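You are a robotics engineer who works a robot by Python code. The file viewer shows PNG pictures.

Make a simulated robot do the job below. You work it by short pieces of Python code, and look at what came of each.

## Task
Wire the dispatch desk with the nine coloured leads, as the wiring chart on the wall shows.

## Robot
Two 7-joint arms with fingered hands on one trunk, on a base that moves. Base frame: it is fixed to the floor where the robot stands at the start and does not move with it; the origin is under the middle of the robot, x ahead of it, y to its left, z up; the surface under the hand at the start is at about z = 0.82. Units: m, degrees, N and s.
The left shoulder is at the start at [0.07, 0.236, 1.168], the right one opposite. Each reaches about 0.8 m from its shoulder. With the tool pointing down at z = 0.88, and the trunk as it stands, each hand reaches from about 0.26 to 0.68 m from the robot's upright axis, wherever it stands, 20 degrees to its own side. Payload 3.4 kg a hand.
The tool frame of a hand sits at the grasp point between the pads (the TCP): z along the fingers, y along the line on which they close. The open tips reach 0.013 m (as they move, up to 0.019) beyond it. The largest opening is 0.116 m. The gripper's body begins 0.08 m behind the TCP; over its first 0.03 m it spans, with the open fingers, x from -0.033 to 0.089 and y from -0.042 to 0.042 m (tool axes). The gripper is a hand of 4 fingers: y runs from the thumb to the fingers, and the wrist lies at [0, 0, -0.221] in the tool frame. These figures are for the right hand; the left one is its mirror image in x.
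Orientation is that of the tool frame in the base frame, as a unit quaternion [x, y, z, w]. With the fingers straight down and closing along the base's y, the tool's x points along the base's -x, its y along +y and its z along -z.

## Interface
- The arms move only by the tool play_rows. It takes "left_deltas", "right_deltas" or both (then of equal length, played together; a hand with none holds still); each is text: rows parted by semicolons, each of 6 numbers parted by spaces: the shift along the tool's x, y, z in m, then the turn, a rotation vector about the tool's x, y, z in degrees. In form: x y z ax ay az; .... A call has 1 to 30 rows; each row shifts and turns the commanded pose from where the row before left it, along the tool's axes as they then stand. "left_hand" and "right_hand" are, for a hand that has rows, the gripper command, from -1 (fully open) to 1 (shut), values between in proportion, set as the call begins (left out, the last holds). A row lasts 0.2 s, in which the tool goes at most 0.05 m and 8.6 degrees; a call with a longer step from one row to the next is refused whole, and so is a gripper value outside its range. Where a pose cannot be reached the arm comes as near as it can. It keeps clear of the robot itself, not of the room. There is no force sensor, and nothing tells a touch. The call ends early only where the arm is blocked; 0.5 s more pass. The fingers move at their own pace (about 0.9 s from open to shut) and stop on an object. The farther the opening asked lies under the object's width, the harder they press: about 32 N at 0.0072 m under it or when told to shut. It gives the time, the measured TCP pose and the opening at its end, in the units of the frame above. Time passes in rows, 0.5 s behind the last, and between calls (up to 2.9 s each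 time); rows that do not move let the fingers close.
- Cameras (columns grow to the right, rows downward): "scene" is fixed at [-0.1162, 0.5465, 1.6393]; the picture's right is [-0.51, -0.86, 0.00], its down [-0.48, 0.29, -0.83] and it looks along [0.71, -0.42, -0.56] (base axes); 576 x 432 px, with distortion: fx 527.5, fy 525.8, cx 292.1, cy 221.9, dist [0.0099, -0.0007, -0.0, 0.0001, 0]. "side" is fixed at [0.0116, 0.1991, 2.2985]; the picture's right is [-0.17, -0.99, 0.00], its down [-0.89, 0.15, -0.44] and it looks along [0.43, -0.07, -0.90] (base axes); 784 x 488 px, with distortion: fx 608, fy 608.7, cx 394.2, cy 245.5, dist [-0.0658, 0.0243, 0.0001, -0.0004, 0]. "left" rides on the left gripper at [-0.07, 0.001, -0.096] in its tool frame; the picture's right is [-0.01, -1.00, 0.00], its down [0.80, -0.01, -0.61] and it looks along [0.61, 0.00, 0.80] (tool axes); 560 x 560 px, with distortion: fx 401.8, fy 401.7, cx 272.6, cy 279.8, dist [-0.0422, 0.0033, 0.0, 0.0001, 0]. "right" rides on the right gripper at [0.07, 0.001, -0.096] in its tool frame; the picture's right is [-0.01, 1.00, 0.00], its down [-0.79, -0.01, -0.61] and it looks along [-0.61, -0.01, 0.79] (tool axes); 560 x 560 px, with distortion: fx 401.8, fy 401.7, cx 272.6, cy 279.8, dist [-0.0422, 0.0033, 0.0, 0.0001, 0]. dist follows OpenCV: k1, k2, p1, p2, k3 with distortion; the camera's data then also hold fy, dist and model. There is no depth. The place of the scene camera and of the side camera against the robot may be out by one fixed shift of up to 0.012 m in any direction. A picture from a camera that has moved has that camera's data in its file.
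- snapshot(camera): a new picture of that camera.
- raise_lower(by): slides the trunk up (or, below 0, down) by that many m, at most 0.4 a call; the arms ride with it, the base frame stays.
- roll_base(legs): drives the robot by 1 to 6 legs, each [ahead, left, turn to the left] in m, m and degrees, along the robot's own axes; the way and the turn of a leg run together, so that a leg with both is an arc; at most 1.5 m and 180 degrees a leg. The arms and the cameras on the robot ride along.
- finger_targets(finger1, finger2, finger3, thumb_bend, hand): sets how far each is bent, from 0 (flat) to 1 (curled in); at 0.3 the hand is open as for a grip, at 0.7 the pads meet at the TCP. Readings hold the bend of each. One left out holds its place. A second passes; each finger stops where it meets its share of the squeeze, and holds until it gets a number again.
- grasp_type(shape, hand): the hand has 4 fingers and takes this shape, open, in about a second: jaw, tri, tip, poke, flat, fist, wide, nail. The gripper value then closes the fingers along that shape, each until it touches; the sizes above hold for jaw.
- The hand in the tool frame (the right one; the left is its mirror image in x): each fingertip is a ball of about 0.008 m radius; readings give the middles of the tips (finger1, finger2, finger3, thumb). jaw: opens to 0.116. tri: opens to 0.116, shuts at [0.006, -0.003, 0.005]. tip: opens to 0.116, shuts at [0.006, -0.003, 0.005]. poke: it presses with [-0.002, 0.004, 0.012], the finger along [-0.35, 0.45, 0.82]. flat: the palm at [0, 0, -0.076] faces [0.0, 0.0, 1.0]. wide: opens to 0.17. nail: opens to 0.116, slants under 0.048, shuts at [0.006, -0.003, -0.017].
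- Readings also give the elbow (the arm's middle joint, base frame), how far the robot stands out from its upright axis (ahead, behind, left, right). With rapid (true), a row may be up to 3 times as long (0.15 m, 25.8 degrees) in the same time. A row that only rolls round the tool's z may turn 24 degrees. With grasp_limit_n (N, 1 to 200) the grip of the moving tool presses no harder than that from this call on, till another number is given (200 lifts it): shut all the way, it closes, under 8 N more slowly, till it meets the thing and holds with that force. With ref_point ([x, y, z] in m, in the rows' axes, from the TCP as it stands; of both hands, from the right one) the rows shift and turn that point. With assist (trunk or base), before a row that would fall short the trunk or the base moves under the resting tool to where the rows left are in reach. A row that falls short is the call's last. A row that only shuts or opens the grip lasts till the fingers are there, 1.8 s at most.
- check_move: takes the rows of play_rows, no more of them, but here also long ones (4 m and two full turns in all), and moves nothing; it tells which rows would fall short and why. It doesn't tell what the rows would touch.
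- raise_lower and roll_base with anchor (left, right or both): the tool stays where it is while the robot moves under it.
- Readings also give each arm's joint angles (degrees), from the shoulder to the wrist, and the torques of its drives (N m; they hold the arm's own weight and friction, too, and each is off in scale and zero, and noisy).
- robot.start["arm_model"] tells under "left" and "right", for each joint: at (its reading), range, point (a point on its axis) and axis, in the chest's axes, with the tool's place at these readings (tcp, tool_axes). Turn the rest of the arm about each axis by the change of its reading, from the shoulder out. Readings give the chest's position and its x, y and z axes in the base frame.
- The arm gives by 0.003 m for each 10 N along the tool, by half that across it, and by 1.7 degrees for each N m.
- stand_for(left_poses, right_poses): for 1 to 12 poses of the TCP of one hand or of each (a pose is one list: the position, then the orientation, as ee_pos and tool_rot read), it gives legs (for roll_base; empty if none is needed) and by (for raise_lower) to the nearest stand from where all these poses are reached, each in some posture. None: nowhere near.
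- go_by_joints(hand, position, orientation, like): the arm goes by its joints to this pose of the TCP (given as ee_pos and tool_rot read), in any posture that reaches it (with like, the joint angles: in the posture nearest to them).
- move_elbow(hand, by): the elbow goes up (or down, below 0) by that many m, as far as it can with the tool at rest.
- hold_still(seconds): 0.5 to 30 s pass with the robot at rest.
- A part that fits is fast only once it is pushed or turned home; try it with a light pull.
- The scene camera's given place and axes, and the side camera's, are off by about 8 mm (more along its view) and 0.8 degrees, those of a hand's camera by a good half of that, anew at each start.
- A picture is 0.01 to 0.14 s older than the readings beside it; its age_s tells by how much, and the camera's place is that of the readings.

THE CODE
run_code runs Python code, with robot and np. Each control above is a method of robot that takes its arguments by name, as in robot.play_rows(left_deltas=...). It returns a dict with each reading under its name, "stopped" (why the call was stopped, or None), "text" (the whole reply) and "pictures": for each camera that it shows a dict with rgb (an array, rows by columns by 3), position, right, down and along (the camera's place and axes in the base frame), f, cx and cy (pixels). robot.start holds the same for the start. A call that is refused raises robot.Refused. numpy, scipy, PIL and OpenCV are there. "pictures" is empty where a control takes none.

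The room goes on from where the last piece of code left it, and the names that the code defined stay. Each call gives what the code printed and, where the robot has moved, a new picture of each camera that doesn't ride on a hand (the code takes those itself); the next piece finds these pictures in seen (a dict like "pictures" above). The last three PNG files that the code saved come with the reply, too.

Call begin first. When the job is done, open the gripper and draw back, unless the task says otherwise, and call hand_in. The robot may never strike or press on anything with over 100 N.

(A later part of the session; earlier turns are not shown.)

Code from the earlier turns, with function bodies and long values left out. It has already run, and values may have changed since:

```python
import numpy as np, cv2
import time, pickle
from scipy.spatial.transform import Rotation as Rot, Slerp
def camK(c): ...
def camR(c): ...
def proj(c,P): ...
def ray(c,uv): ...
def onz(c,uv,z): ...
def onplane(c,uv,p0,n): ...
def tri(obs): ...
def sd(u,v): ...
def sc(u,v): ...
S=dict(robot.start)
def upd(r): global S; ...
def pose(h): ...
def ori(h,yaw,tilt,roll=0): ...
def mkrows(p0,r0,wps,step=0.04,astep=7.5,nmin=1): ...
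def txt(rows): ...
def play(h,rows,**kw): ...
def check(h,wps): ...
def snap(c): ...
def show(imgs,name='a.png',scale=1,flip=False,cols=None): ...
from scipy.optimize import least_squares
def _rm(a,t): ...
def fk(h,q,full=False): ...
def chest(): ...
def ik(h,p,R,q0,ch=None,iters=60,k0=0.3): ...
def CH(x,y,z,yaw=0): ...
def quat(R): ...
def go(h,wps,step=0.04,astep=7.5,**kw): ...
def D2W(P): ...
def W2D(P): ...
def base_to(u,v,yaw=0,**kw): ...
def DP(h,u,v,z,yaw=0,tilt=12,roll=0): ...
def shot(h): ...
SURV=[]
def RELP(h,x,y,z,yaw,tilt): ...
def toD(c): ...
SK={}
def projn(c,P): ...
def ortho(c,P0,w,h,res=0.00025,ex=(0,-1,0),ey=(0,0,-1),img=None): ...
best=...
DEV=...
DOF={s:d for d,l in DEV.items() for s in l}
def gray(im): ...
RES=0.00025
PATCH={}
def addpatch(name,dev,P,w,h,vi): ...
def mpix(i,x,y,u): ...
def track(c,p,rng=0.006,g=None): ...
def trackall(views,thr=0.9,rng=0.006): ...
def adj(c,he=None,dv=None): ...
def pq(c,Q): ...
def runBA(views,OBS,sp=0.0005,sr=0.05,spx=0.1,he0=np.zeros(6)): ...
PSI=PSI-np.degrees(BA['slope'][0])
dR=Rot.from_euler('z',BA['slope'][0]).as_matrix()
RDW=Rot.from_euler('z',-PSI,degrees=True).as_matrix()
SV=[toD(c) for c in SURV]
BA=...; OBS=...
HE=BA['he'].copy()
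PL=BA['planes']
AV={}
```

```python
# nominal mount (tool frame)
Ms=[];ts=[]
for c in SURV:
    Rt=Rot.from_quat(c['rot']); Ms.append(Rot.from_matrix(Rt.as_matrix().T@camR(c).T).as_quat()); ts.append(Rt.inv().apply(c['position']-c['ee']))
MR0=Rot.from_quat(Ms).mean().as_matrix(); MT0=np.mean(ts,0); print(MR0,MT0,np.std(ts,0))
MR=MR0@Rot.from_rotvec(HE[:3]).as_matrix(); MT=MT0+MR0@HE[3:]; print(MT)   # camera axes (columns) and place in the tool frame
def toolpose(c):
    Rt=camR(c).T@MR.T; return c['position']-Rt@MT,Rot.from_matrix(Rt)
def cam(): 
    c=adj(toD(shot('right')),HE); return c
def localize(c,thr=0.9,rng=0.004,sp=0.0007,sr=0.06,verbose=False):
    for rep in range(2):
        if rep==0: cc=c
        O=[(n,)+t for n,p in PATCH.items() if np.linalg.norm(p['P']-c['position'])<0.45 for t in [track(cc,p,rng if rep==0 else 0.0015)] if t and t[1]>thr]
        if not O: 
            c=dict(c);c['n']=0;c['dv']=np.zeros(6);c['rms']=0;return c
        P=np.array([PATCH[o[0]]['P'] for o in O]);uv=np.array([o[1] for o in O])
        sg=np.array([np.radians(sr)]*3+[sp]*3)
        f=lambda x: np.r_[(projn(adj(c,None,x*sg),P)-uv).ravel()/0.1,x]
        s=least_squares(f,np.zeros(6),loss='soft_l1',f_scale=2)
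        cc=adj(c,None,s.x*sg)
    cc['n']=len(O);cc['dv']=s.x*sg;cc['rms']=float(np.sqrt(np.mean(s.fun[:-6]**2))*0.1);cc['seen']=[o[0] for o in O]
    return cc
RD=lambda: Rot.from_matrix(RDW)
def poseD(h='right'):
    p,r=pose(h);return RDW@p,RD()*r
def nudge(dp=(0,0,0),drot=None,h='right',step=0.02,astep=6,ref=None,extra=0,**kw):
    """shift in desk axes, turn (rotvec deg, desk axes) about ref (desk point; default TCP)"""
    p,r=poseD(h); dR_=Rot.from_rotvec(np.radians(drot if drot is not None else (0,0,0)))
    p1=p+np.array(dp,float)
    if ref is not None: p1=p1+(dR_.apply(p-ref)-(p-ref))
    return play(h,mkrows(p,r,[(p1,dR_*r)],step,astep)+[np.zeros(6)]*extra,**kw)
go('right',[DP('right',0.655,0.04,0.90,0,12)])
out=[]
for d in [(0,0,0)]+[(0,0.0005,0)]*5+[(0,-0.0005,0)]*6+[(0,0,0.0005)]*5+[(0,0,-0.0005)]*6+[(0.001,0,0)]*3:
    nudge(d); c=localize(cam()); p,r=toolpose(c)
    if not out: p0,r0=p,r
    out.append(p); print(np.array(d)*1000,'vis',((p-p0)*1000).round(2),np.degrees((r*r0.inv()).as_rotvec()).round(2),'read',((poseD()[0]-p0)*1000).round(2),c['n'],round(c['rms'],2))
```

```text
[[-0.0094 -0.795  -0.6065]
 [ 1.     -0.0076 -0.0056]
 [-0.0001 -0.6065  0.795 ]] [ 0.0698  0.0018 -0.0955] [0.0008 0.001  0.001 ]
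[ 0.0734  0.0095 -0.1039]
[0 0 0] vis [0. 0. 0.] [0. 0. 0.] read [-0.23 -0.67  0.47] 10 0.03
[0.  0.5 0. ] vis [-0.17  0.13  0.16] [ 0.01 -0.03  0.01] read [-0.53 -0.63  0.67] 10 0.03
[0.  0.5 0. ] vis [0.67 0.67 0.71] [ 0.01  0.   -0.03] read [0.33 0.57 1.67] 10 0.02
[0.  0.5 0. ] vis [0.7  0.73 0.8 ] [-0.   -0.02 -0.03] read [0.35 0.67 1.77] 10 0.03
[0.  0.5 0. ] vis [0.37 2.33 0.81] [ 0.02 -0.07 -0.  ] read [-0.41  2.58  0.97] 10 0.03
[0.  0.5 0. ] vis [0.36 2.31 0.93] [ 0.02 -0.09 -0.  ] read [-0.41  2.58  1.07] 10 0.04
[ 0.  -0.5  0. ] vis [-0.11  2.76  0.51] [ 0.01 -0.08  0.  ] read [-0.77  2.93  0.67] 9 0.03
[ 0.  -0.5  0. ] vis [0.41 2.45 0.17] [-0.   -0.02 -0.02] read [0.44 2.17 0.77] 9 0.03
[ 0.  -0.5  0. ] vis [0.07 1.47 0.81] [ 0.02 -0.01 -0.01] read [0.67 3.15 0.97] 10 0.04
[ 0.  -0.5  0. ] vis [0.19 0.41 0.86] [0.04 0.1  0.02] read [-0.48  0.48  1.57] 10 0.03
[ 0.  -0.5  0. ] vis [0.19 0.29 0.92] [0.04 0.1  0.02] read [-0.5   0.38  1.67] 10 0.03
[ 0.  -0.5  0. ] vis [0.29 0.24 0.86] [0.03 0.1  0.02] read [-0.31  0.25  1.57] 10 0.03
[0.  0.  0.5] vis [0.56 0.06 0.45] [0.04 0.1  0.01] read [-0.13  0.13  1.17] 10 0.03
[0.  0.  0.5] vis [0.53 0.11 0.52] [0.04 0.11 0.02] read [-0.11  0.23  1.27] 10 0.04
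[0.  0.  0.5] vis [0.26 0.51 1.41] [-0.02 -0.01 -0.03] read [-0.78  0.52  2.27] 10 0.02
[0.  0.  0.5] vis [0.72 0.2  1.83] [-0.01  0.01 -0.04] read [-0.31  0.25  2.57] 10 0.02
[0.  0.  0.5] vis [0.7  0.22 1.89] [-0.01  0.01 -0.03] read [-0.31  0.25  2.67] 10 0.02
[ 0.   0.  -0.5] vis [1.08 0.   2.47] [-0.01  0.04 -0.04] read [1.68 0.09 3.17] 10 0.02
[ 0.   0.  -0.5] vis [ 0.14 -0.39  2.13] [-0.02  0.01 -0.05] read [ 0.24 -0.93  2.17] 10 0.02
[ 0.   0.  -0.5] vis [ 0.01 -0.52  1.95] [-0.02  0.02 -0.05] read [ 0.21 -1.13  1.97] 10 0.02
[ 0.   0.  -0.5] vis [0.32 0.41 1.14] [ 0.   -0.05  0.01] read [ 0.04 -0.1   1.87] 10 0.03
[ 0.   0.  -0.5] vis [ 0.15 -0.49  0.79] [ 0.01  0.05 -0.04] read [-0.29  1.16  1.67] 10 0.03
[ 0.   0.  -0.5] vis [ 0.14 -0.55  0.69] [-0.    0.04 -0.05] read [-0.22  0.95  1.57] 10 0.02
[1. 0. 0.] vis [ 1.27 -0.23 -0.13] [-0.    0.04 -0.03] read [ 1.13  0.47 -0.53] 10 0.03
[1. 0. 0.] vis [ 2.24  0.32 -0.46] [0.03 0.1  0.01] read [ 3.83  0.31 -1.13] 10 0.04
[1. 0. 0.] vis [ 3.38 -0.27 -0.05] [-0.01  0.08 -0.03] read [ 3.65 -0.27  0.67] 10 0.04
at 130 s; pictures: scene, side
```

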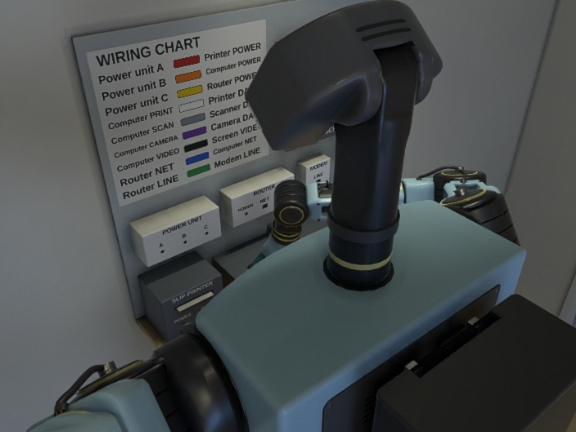

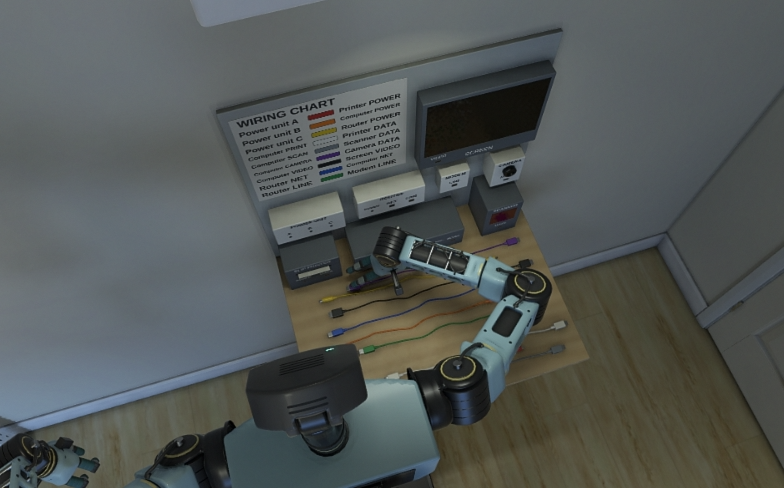

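```python
PV=[]
for ps in [(0.60,0.10,0.92,0,12),(0.60,0.15,0.875,0,-25),(0.55,0.17,0.875,0,-25),(0.50,0.15,0.875,0,-20),(0.52,0.16,0.865,0,20),(0.58,0.14,0.865,0,20),(0.56,0.14,0.87,45,12),(0.55,0.13,0.865,90,12)]:
    try:
        go('right',[DP('right',*ps)]); PV.append(localize(cam())); print(ps,PV[-1]['n'],S['right_joint angles'])
    except RuntimeError as e: print(ps,str(e)[:200])
show(PV,flip=True,cols=4,scale=0.9)
```

```text
(0.6, 0.1, 0.92, 0, 12) 9 [54.8, 50.4, -74.1, 121.4, 53.9, -86.0, -22.9]
(0.6, 0.15, 0.875, 0, -25) 0 [58.2, 22.8, -73.4, 74.5, 80.4, -102.0, -40.8]
(0.55, 0.17, 0.875, 0, -25) 0 [54.0, 26.1, -73.9, 88.2, 79.0, -100.6, -31.0]
(0.5, 0.15, 0.875, 0, -20) 0 [50.5, 36.9, -75.7, 107.7, 75.9, -96.9, -22.6]
(0.52, 0.16, 0.865, 0, 20) 6 [46.1, 42.5, -88.2, 130.0, 27.4, -88.7, -2.7]
(0.58, 0.14, 0.865, 0, 20) 6 [49.4, 44.8, -83.8, 122.1, 33.9, -81.3, -11.5]
(0.56, 0.14, 0.87, 45, 12) 4 [58.2, 50.2, -88.2, 121.1, 55.1, -70.7, -61.5]
(0.55, 0.13, 0.865, 90, 12) 0 [62.1, 52.7, -91.3, 117.2, 69.1, -66.0, -114.6]
at 141 s; pictures: scene, side
```

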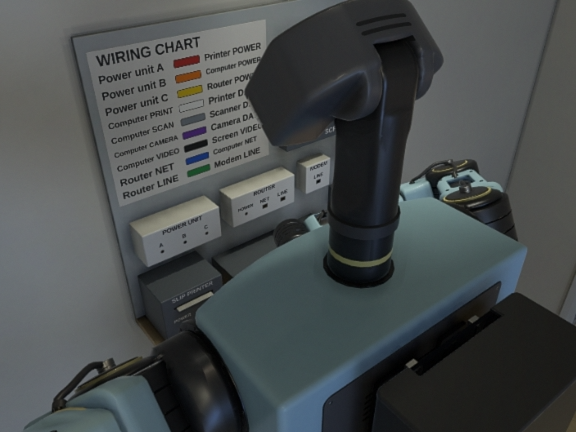

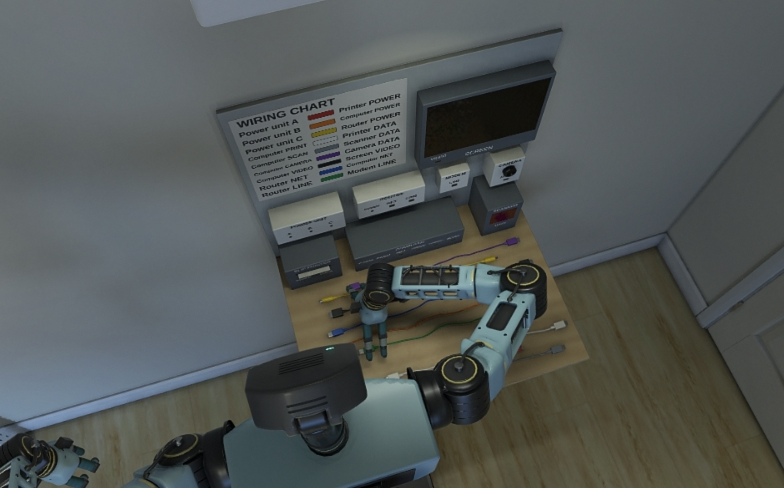

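View /workdir/runs/start0/a.png

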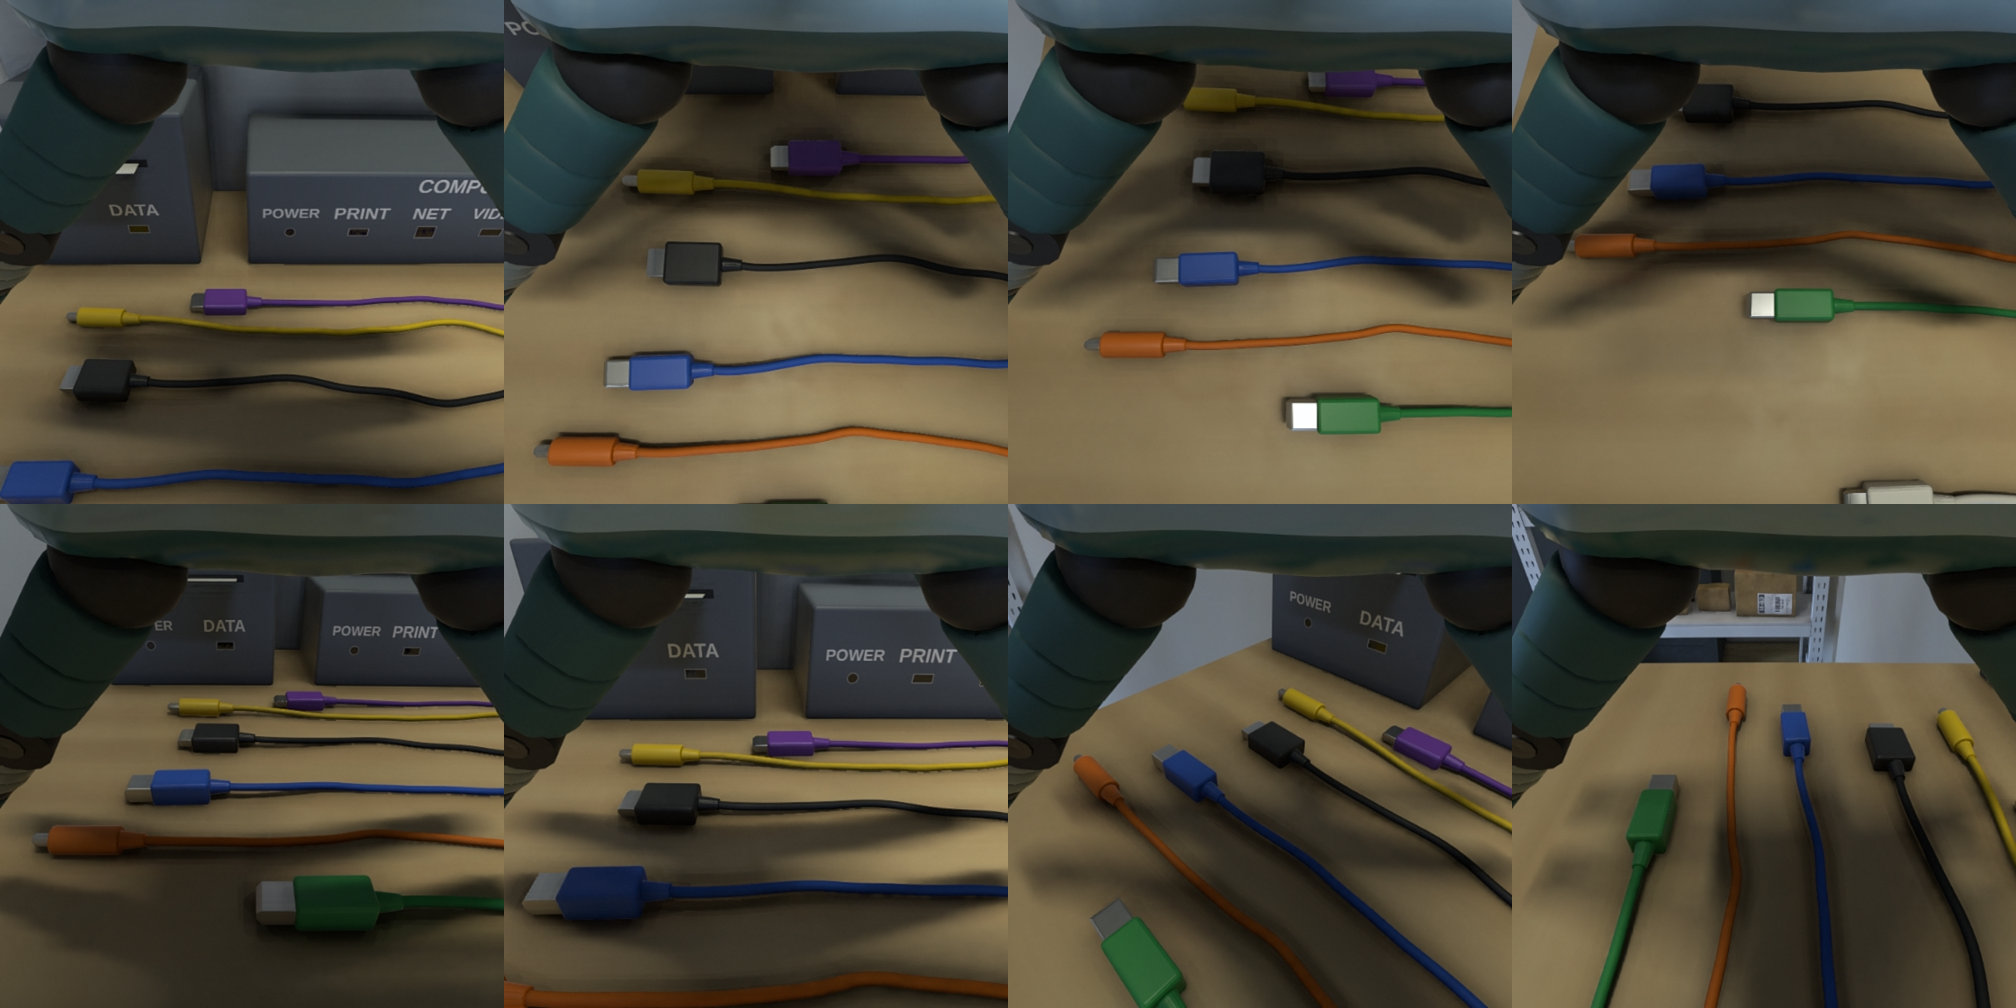

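```python
def mp(c,x,y,s,z): return onz(c,np.array([559-x/s,559-y/s]),z)
items=[('purple',1,815-504,158),('yellow',1,665-504,182),('black',1,692-504,263),('blue',2,1208-1008,268),('orange',2,1133-1008,344),('green',3,1803-1512,305)]
ims=[];PP={}
for n,i,x,y in items:
    P=mp(PV[i],x,y,0.9,0.826);PP[n]=P;print(n,P)
    a=ortho(PV[i],P,0.06,0.03,0.0001,ex=(0,-1,0),ey=(-1,0,0))
    ims.append(np.clip(a*1.5,0,255).astype(np.uint8))
for n,i in [('purple',5),('yellow',5),('black',5),('blue',4),('orange',4),('green',4)]:
    a=ortho(PV[i],PP[n],0.06,0.03,0.0001,ex=(0,-1,0),ey=(-0.5,0,-0.866))
    ims.append(np.clip(a*2.0,0,255).astype(np.uint8))
show(ims,cols=3)
```

```text
purple [0.6656 0.1276 0.826 ]
yellow [0.652  0.2066 0.826 ]
black [0.609 0.191 0.826]
blue [0.5599 0.2043 0.826 ]
orange [0.5241 0.2382 0.826 ]
green [0.4939 0.1404 0.826 ]
at 141 s; pictures: a.png
```

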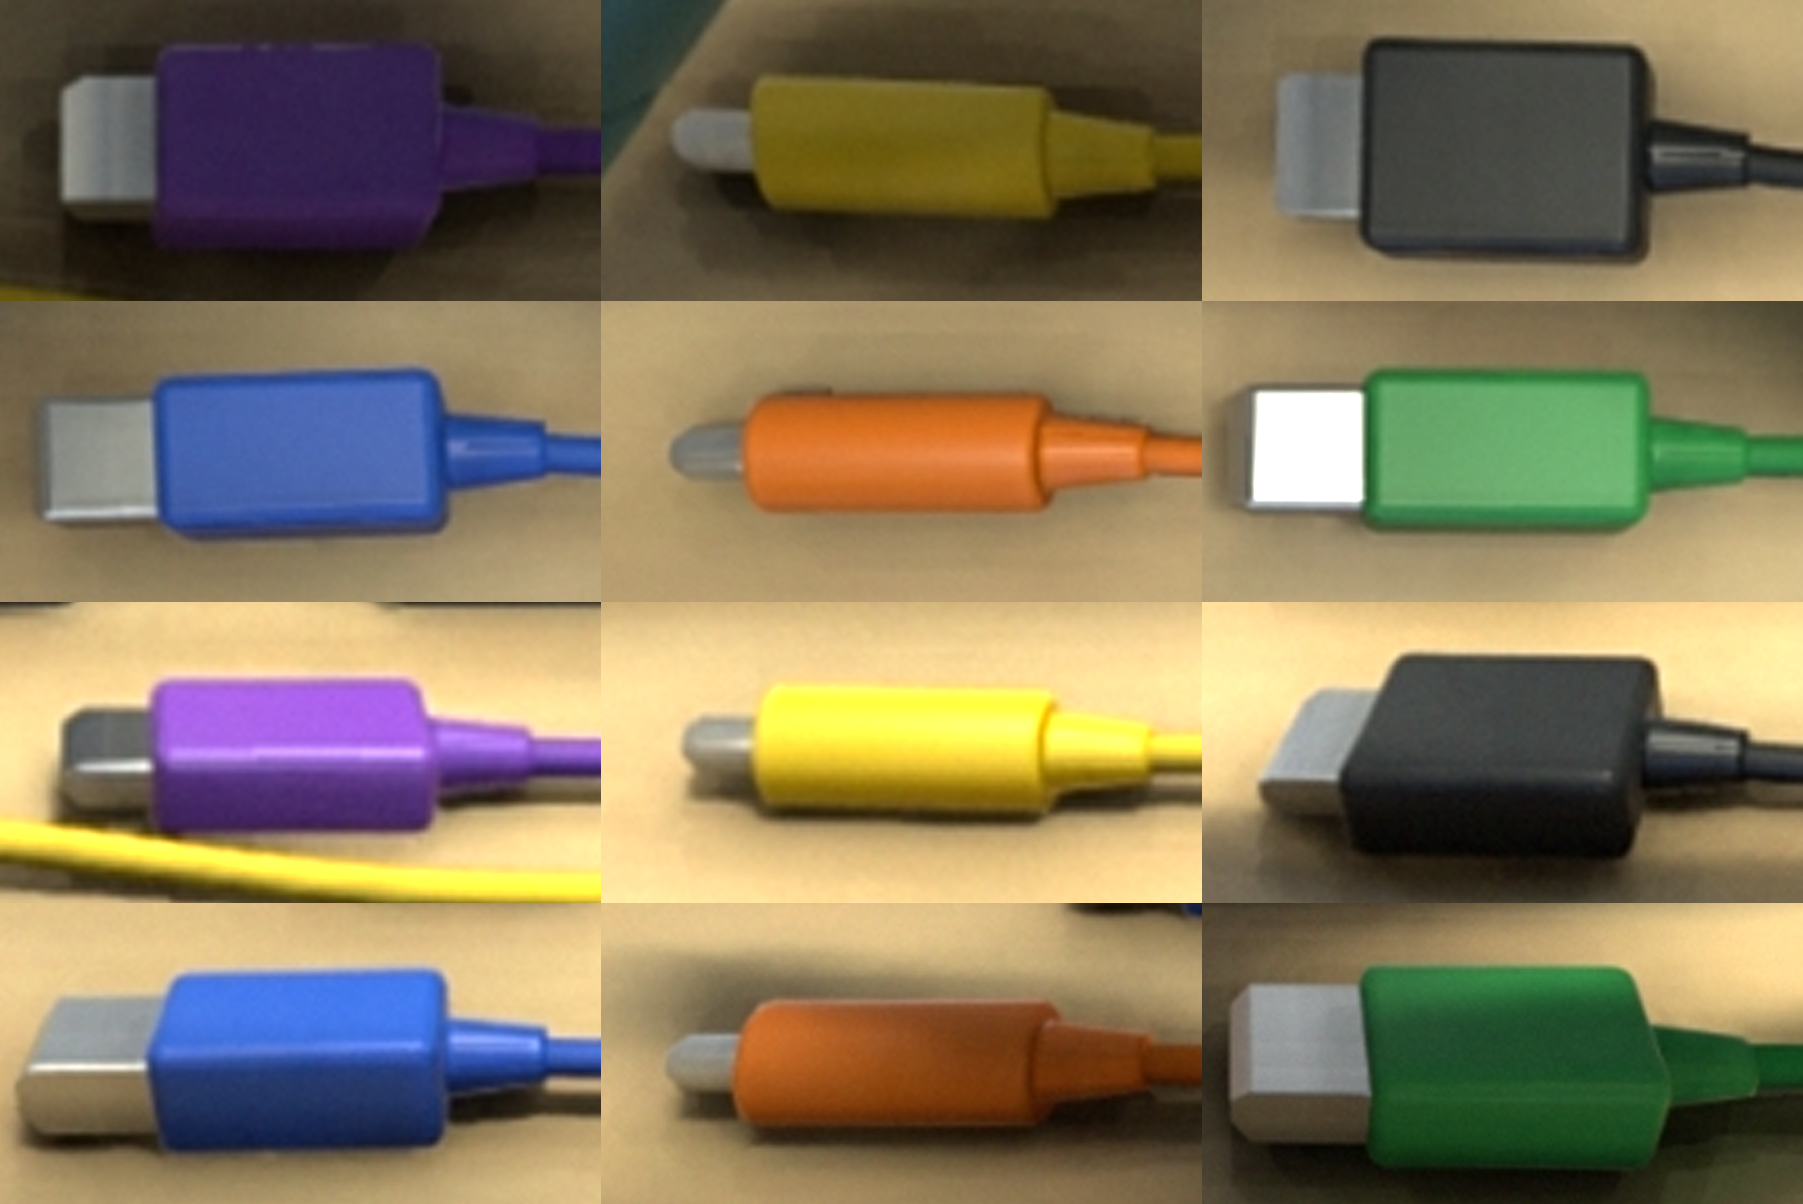

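```python
from scipy.ndimage import map_coordinates, gaussian_filter1d
TYPE={'purple':'usb','white':'usb','grey':'usb','black':'hdmi','blue':'rj','green':'rj','red':'bar','orange':'bar','yellow':'bar'}
# mm: L,W,H,r, tipL,tipW,tipH,chamfer
DIM={'usb':np.array([28,17,9,1.3,10,12,4.5,1.2]),'hdmi':np.array([28,20.5,10,1.3,9,14,4.5,1.2]),'rj':np.array([28,15,12,1.3,12,11.7,8,1.2]),'bar':np.array([30,12,12,1.0,8.5,5.5,5.5,1.5])}
_oc=np.array([[np.cos(a)*np.cos(b),np.cos(a)*np.sin(b),np.sin(a)] for a in np.linspace(0,np.pi/2,5)[:-1] for b in np.linspace(0,np.pi/2,5)]+[[0,0,1]])
_sg=np.array([[a,b,c] for a in(-1,1) for b in(-1,1) for c in(-1,1)])
_an=np.linspace(0,2*np.pi,48,endpoint=False)
def ring(x,r): return np.c_[np.full(48,x),r*np.cos(_an),r*np.sin(_an)]
def rect(x,w,h): return np.array([[x,a*w/2,b*h/2] for a in(-1,1) for b in(-1,1)])
def model(t,d=None):
    L,W,H,r,tl,tw,th,ch=DIM[t] if d is None else d
    if t=='bar':
        body=np.vstack([ring(x0+s*r*np.sin(a),W/2-r+r*np.cos(a)) for x0,s in((-r,1),(-L+r,-1)) for a in np.linspace(0,np.pi/2,4)])
        tip=np.vstack([ring(0,tw/2),ring(tl-ch*1.5,tw/2),ring(tl,tw/2-ch)])
    else:
        body=np.vstack([s*(np.array([L,W,H])/2-r+r*_oc) for s in _sg])+[-L/2,0,0]
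        tip=np.vstack([rect(0,tw,th),rect(tl-ch,tw,th),rect(tl,tw-2*ch*0.8,th-2*ch*0.8)])
    rel=np.vstack([ring(-L,3.6),ring(-L-10,2.6)])
    return [body/1000,tip/1000,rel/1000]
def contour(c,p,R,t,d=None,sp=1.5):
    M=model(t,d);U=[projn(c,R.apply(m)+p) for m in M];Hs=[cv2.convexHull(u.astype(np.float32),returnPoints=False).ravel() for u in U]
    poly=[U[k][Hs[k]].astype(np.float32) for k in range(3)]
    behind=R.inv().apply(c['position']-p)[0]<0
    out=[]
    for k in (0,1):
        h=Hs[k];u=U[k];cen=u[h].mean(0);seg=np.linalg.norm(u[np.roll(h,-1)]-u[h],axis=1);cum=np.r_[0,np.cumsum(seg)]
        for s in np.arange(0,cum[-1],sp):
            j=min(np.searchsorted(cum,s,side='right')-1,len(h)-1);a,b=h[j],h[(j+1)%len(h)];f=(s-cum[j])/max(seg[j],1e-9)
            q=u[a]*(1-f)+u[b]*f;e=(u[b]-u[a])/max(seg[j],1e-9);n=np.array([e[1],-e[0]]);n*=np.sign(n@(q-cen))
            ins=lambda m,mg:cv2.pointPolygonTest(poly[m],(float(q[0]),float(q[1])),True)>-mg
            if k==1 and (ins(0,2.0)): continue
            if k==0 and (ins(2,2.5) or (not behind and ins(1,1))): continue
            out.append((k,a,b,f,q[0],q[1],n[0],n[1]))
    return np.array(out),poly
def prep(c):
    if 'lin' not in c: c['lin']=cv2.GaussianBlur(c['rgb'].astype(np.float32),(0,0),0.6)
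    return c['lin']
def edges(c,C,rng):
    im=prep(c);s=np.arange(-rng-1,rng+1.01,0.25);q=C[:,4:6];n=C[:,6:8];tg=np.c_[-n[:,1],n[:,0]]
    pr=0
    for o in(-1,0,1):
        X=(q+o*tg*0.8)[:,None,:]+s[None,:,None]*n[:,None,:]
        pr=pr+cv2.remap(im,X[...,0].astype(np.float32),X[...,1].astype(np.float32),cv2.INTER_CUBIC,borderMode=cv2.BORDER_REPLICATE)/3
    g=np.gradient(pr,axis=1)*4; lum=g.mean(2,keepdims=True); G=np.sqrt((lum[...,0]**2)*3+4*((g-lum)**2).sum(2))
    G=gaussian_filter1d(G,1.0,axis=1)
    pk=(G[:,1:-1]>=G[:,:-2])&(G[:,1:-1]>G[:,2:]); sc_=np.where(pk,G[:,1:-1]*np.exp(-0.5*(s[1:-1]/(rng*0.8))**2),0); j=sc_.argmax(1)+1;i=np.arange(len(C))
    den=G[i,j-1]-2*G[i,j]+G[i,j+1];off=s[j]+0.25*0.5*(G[i,j-1]-G[i,j+1])/np.where(np.abs(den)<1e-6,-1,den)
    w=np.clip((G[i,j]-2.5)/8,0,1)*(sc_.max(1)>0)*((q>2).all(1)&(q<557).all(1))
    if c.get('mask') is not None:
        w=w*(c['mask'][np.clip(q[:,1],0,559).astype(int),np.clip(q[:,0],0,559).astype(int)]==0)
    return np.where(w>0,off,0),w
def fitgen(views,t,x0,unpack,sig,rngs=(6,4,3,2,1.5,1.5),spx=0.35):
    """unpack(x,i)->(cam,p,R,dims)"""
    x=np.array(x0,float);sig=np.array(sig,float)
    for rng in rngs:
        D=[]
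        for i in range(len(views)):
            c,p,R,d=unpack(x,i);C,_=contour(c,p,R,t,d);off,w=edges(views[i],C,rng);D.append((C,C[:,4:6]+off[:,None]*C[:,6:8],w))
        def f(x,raw=False):
            rs=[]
            for i,(C,E,w) in enumerate(D):
                c,p,R,d=unpack(x,i);M=model(t,d);n0=len(M[0]);A=np.vstack(M[:2]);o=C[:,0].astype(int)*n0
                X=A[C[:,1].astype(int)+o]*(1-C[:,3:4])+A[C[:,2].astype(int)+o]*C[:,3:4]
                rs.append(((projn(c,R.apply(X)+p)-E)*C[:,6:8]).sum(1))
            return np.concatenate(rs)
        W=np.concatenate([d[2] for d in D])
        for it in range(3):
            r=f(x);J=np.array([(f(x+np.eye(len(x))[k]*sig[k]*1e-3)-r)/1e-3 for k in range(len(x))]).T
            w=W/(1+(r/max(0.4,rng*0.25))**2)/spx**2/3
            Hm=J.T@(J*w[:,None])+np.eye(len(x));x=x-sig*np.linalg.solve(Hm,J.T@(w*r)+(x-x0)/sig)
    r=f(x);good=(W>0.2)&(np.abs(r)<0.8)
    return x,dict(sd=np.sqrt(np.diag(np.linalg.inv(Hm)))*sig,inl=float(good.mean()),rms=float(np.sqrt(np.mean(r[good]**2))) if good.any() else 9,D=D,r=r)
def overlay(c,p,R,t,d=None,half=70,z=4,gain=1.6,pts=None,center=None):
    C,poly=contour(c,p,R,t,d,sp=3);u=projn(c,p+R.apply([-0.012,0,0])) if center is None else center
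    x0,y0=int(u[0])-half,int(u[1])-half
    Mx=np.array([[z,0,-x0*z+(z-1)/2],[0,z,-y0*z+(z-1)/2]],float)
    im=cv2.warpAffine(np.clip(255*(c['rgb']/255.)**(1/gain),0,255).astype(np.uint8),Mx,(2*half*z,2*half*z),flags=cv2.INTER_CUBIC)
    for q in C[:,4:6]:
        v=Mx@np.r_[q,1];cv2.circle(im,(int(v[0]*16),int(v[1]*16)),16,(255,0,255),-1,cv2.LINE_AA,4)
    for q in (pts if pts is not None else []):
        v=Mx@np.r_[q,1];cv2.circle(im,(int(v[0]*16),int(v[1]*16)),20,(0,255,255),-1,cv2.LINE_AA,4)
    return np.ascontiguousarray(im[::-1,::-1])
ZT=0.8199
def calib(n,views,P0,yaw0):
    t=TYPE[n];d0=DIM[t].astype(float)
    x0=np.r_[P0[0],P0[1]+d0[0]/2000*np.sign(yaw0),ZT+d0[2]/2000,yaw0,d0,np.zeros(3*len(views))]
    sig=np.r_[0.003,0.003,0.001,5,1,1,1,0.3,1,0.5,0.5,0.3,np.concatenate([[0.0001 if v['n']>3 else 0.0006]*3 for v in views])]
    def un(x,i):
        c=dict(views[i]);c['position']=c['position']+x[12+3*i:15+3*i];return c,x[:3],Rot.from_euler('z',x[3],degrees=True),x[4:12]
    x,info=fitgen(views,t,x0,un,sig,rngs=(5,4,3,2,1.5,1.5))
    print(n,x[:4],'dims',x[4:12].round(2),'ztable',round(x[2]-x[6 if t!='bar' else 5]/2000,5),'inl',round(info['inl'],2),round(info['rms'],2))
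    return [overlay(*un(x,i)[:3],t,un(x,i)[3],half=65,z=3) for i in range(len(views))],x
t0=time.time();ims=[];CX={}
for n,vs,yw in [('purple',[PV[0],PV[1],PV[5],PV[6],BA['cams'][21]],90),('yellow',[PV[0],PV[1],PV[5],PV[6],BA['cams'][24]],88),('black',[PV[0],PV[1],PV[5],PV[6],PV[7]],88),('blue',[PV[1],PV[2],PV[4],PV[6],PV[7]],92)]:
    a,CX[n]=calib(n,vs,PP[n],yw);ims+=a
show(ims,cols=5);print(time.time()-t0)
```

```text
Traceback (most recent call last):
  File "code24", line 96, in <module>
    a,CX[n]=calib(n,vs,PP[n],yw);ims+=a
            ~~~~~^^^^^^^^^^^^^^^
  File "code24", line 88, in calib
    sig=np.r_[0.003,0.003,0.001,5,1,1,1,0.3,1,0.5,0.5,0.3,np.concatenate([[0.0001 if v['n']>3 else 0.0006]*3 for v in views])]
                                                                                     ~^^^^^
KeyError: 'n'
at 141 s; pictures: none, as the robot has not moved
```

```python
for c in BA['cams']: c['n']=9
t0=time.time();ims=[];CX={}
for n,vs,yw in [('purple',[PV[0],PV[1],PV[5],PV[6],BA['cams'][21]],90),('yellow',[PV[0],PV[1],PV[5],PV[6],BA['cams'][24]],88),('black',[PV[0],PV[1],PV[5],PV[6],PV[7]],88),('blue',[PV[1],PV[2],PV[4],PV[6],PV[7]],92)]:
    a,CX[n]=calib(n,vs,PP[n],yw);ims+=a
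show(ims,cols=5);print(time.time()-t0)
```

```text
purple [ 0.6666  0.1423  0.825  90.3209] dims [27.68 17.09  9.52  1.86  9.16 12.29  4.11  1.65] ztable 0.82028 inl 0.98 0.2
yellow [ 0.6531  0.2198  0.8261 87.5199] dims [28.15 11.82 12.    1.06  8.84  5.39  5.5   1.2 ] ztable 0.8202 inl 0.96 0.25
black [ 0.6099  0.2043  0.8254 88.4892] dims [27.74 20.82 10.76  2.02  9.11 13.96  4.15  1.43] ztable 0.82004 inl 0.95 0.16
blue [ 0.5583  0.2175  0.8261 91.7436] dims [27.79 14.91 12.75  1.95 10.46 11.52  8.28  0.04] ztable 0.81976 inl 0.91 0.23
10.258911848068237
at 141 s; pictures: a.png
```

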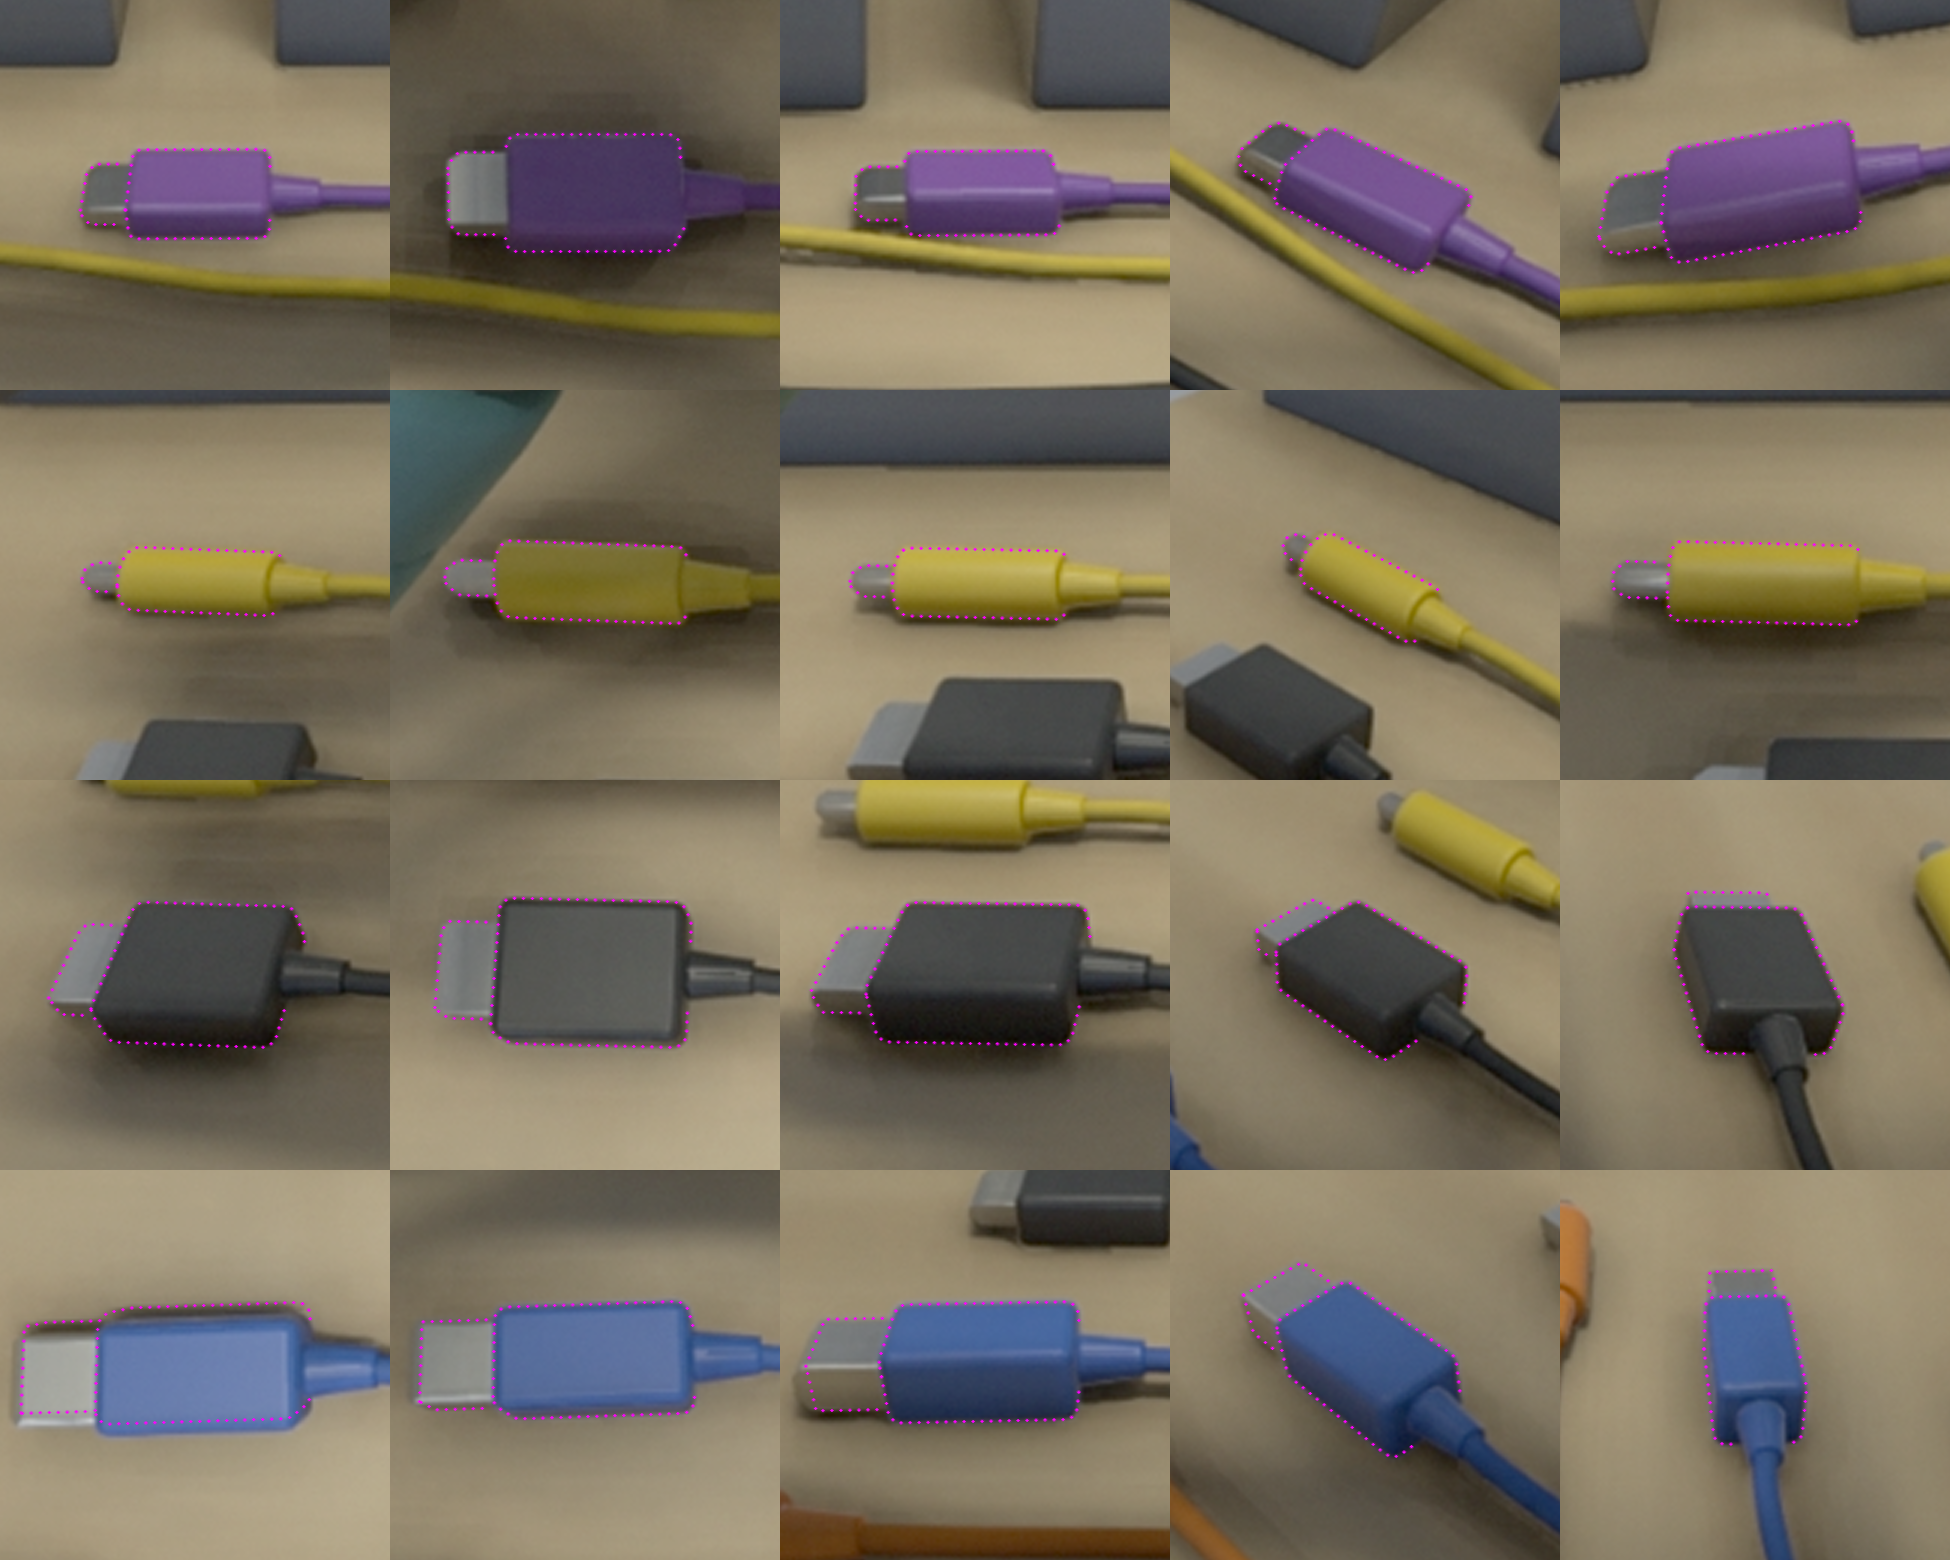

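```python
DIM={'usb':np.array([27.8,17.05,9.6,1.85,9.1,12.1,4.3,1.55]),'hdmi':np.array([27.8,20.85,10.8,2.0,9.1,14,4.3,1.5]),'rj':np.array([27.8,14.95,12.7,1.95,12.0,11.6,8.1,1.5]),'bar':np.array([28.0,11.9,11.9,1.06,8.9,5.45,5.45,1.2])}
ZT=0.8200
GP=np.array([-0.019,0,0.005])     # front-pair pinch point in the tool frame
def OD(yaw,tilt,roll=0): return ori('right',yaw,tilt,roll)   # orientation in desk axes
def goD(wps,step=0.04,astep=7.5,h='right',**kw):
    Ri=RD().inv(); return go(h,[(Ri.apply(np.array(p,float)),Ri*r) for p,r in wps],step,astep,**kw)
def GT(G,R): return (np.array(G,float)-R.apply(GP),R)
def pinchpt():
    p,r=poseD(); return p+r.apply(GP)
def fingers(front=None,rear=None):
    kw={}
    if front is not None: kw.update(finger2=float(front),finger3=float(front))
    if rear is not None: kw.update(finger1=float(rear),thumb_bend=float(rear))
    for k in range(2):
        upd(robot.finger_targets(hand='right',**kw)); b=S['right_bend']
        if (front is None or front>0.69 or abs(b[1]-front)<0.03) and (rear is None or abs(b[0]-rear)<0.03): break
def bgap(g): return 0.7-g/0.3
def Rz(a): return Rot.from_euler('z',a,degrees=True)
def yawof(R):
    d=R.apply([1,0,0]);return float(np.degrees(np.arctan2(d[1],d[0])))
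def ypr(R): return R.as_euler('ZYX',degrees=True).round(2)
def score(c,p,R,t):
    C,_=contour(c,p,R,t,sp=3);off,w=edges(c,C,1.5);return float(np.mean(w*np.exp(-0.5*(off/0.8)**2)))
def fit_table(c,n,P0,yaw0,wide=True,free=False):
    """P0: shoulder guess (u,v)"""
    t=TYPE[n];z=ZT+DIM[t][2]/2000;res=[]
    un=lambda x,i:(c,x[:3],Rot.from_euler('ZYX',x[3:6],degrees=True),None)
    inits=[(0,0,0)]+([(a,b,0) for a,b in((.003,0),(-.003,0),(0,.003),(0,-.003))] if wide else [])
    for a,b,g in inits:
        x,info=fitgen([c],t,np.array([P0[0]+a,P0[1]+b,z,yaw0+g,0,0]),un,[0.01,0.01,0.004 if free else 0.0007,15,5 if free else 0.3,(10 if free else 0.3) if t!='bar' else 0.01],rngs=(9,6,4,3,2,1.5) if wide else (5,3,2,1.5))
        res.append((info['inl'],x,info))
        if info['inl']>0.9: break
    _,x,info=max(res,key=lambda r:r[0])
    return x[:3],Rot.from_euler('ZYX',x[3:6],degrees=True),info
def pix(c,x,y,s=1.0,z=0.826): return onz(c,np.array([559-x/s,559-y/s]),z)
goD([GT([0.55,0.10,0.97],OD(0,12))])
base_to(0.17,-0.03); print(S['robot x, y, heading'],pinchpt())
c=BA['cams'][0]; YR=fit_table(c,'yellow',pix(c,122,269,0.7),-92); print(YR[0],ypr(YR[1]),YR[2]['inl'])
PR=fit_table(c,'purple',pix(c,241,232,0.7),-90); print(PR[0],ypr(PR[1]),PR[2]['inl'])
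fingers(front=bgap(0.022),rear=0.6)
G=YR[0]+YR[1].apply([-0.015,0,0])
goD([GT([0.60,-0.24,0.97],OD(-45,5)),GT([G[0],G[1],0.88],OD(yawof(YR[1]),0))]);print(S['right_joint angles'])
c=cam(); f=fit_table(c,'yellow',YR[0],yawof(YR[1]));print(f[0],ypr(f[1]),f[2]['inl'])
show([c['rgb'][::-1,::-1],overlay(c,f[0],f[1],'bar')])
```

```text
[0.1772, -0.0063, 7.2] [ 0.543  -0.1891  0.9701]
[ 0.6339 -0.2479  0.8259] [-91.93  -0.02  -0.  ] 0.8790322580645161
[ 0.6672 -0.327   0.8248] [-89.78  -0.     0.01] 0.9629629629629629
[56.1, 43.3, -72.5, 98.1, 65.3, -86.9, 53.1]
[ 0.6341 -0.2503  0.8263] [-92.43   0.04   0.  ] 1.0
at 151 s; pictures: scene, side, a.png
```

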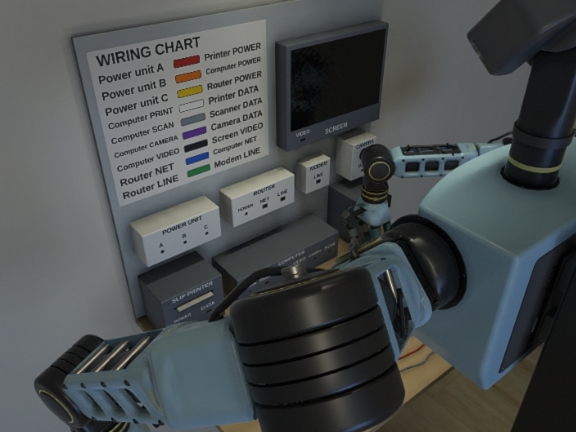

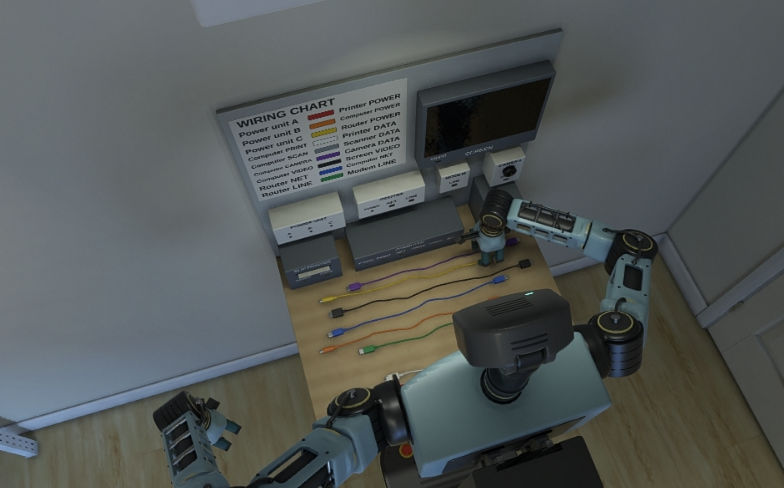

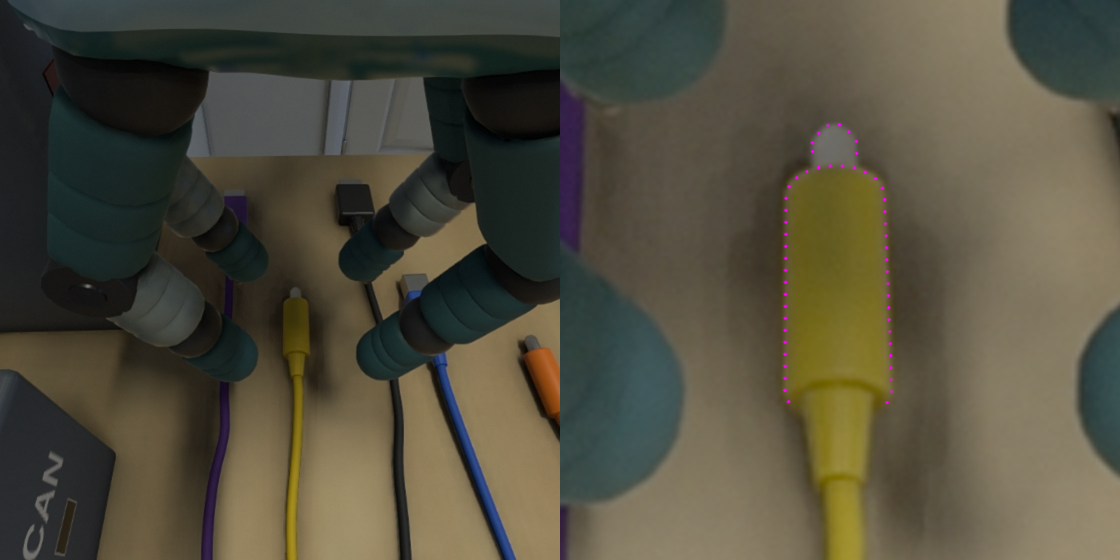

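```python
def moveto(c,p1,R1,**kw):
    """move the tool, whose pose is known from picture c, to p1,R1 (desk axes)"""
    p,r=toolpose(c); return play('right',mkrows(p,r,[(p1,R1)],kw.pop('step',0.02),6)+[np.zeros(6)]*kw.pop('extra',0),**kw)
def gpt(c):
    p,r=toolpose(c);return p+r.apply(GP)
def inhand(c,P,R):
    p,r=toolpose(c); return r.inv().apply(P-p),r.inv()*R
def fromhand(c,ph,Rh):
    p,r=toolpose(c); return p+r.apply(ph),r*Rh
def fit_free(c,n,P,R,rngs=(5,3,2,1.5,1.5),sp=0.002,sa=5):
    t=TYPE[n]
    un=lambda x,i:(c,P+x[:3],R*Rot.from_rotvec(np.radians(x[3:6])),None)
    x,info=fitgen([c],t,np.zeros(6),un,[sp]*3+[sa if t!='bar' else 0.01,sa,sa],rngs=rngs)
    return P+x[:3],R*Rot.from_rotvec(np.radians(x[3:6])),info
G=f[0]+f[1].apply([-0.015,0,0]);Rg=OD(yawof(f[1]),0)
moveto(c,*GT([G[0],G[1],ZT+0.008+0.016],Rg))
c=cam(); f=fit_table(c,'yellow',f[0],yawof(f[1]),wide=False);print(f[0],ypr(f[1]),f[2]['inl'],gpt(c))
G=f[0]+f[1].apply([-0.015,0,0]);Rg=OD(yawof(f[1]),0)
moveto(c,*GT([G[0],G[1],ZT+0.008+0.0005],Rg),step=0.006)
c1=cam(); f1=fit_table(c1,'yellow',f[0],yawof(f[1]),wide=False);print(f1[0],ypr(f1[1]),f1[2]['inl'],gpt(c1),S['right_fingertips'],S['right_joint torques'])
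fingers(front=0.72);print(S['right_bend'],S['right_fingertips'])
c2=cam(); f2=fit_free(c2,'yellow',f1[0],f1[1]);print(f2[0],ypr(f2[1]),f2[2]['inl'],gpt(c2))
H=inhand(c2,f2[0],f2[1])
nudge((0,0,0.03),step=0.008)
c3=cam(); f3=fit_free(c3,'yellow',*fromhand(c3,*H));print(f3[0],ypr(f3[1]),f3[2]['inl'],gpt(c3),f3[2]['sd'],S['right_bend'],S['right_fingertips'])
show([overlay(c1,f1[0],f1[1],'bar'),overlay(c2,f2[0],f2[1],'bar'),overlay(c3,f3[0],f3[1],'bar')])
```

```text
[ 0.6339 -0.2486  0.8272] [-92.5    0.05  -0.  ] 0.968 [ 0.6351 -0.2333  0.8443]
[ 0.6331 -0.2505  0.8272] [-92.45  -0.09  -0.  ] 0.9393939393939394 [ 0.6338 -0.2357  0.8294] [[0.0185, 0.023, 0.0051], [-0.0187, 0.0198, 0.0041], [-0.0192, -0.0201, 0.0045], [0.0187, -0.0228, 0.0041]] [13.58, 3.15, 3.64, 1.22, -0.08, 0.18, 0.17]
[0.6, 0.68, 0.68, 0.6] [[0.0185, 0.023, 0.0051], [-0.0186, 0.0104, 0.005], [-0.0192, -0.0109, 0.0052], [0.0187, -0.0228, 0.0041]]
[ 0.6345 -0.25    0.8276] [-92.65   0.26  -0.  ] 0.6691729323308271 [ 0.6335 -0.2356  0.8298]
[ 0.6356 -0.2494  0.8547] [-92.4   -0.64   0.07] 0.6818181818181818 [ 0.6347 -0.2346  0.858 ] [0.0001 0.0004 0.0004 0.01   0.6092 0.1579] [0.6, 0.68, 0.68, 0.6] [[0.0185, 0.023, 0.0051], [-0.0186, 0.0104, 0.005], [-0.0192, -0.0109, 0.0052], [0.0187, -0.0228, 0.0041]]
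at 155 s; pictures: scene, side, a.png
```

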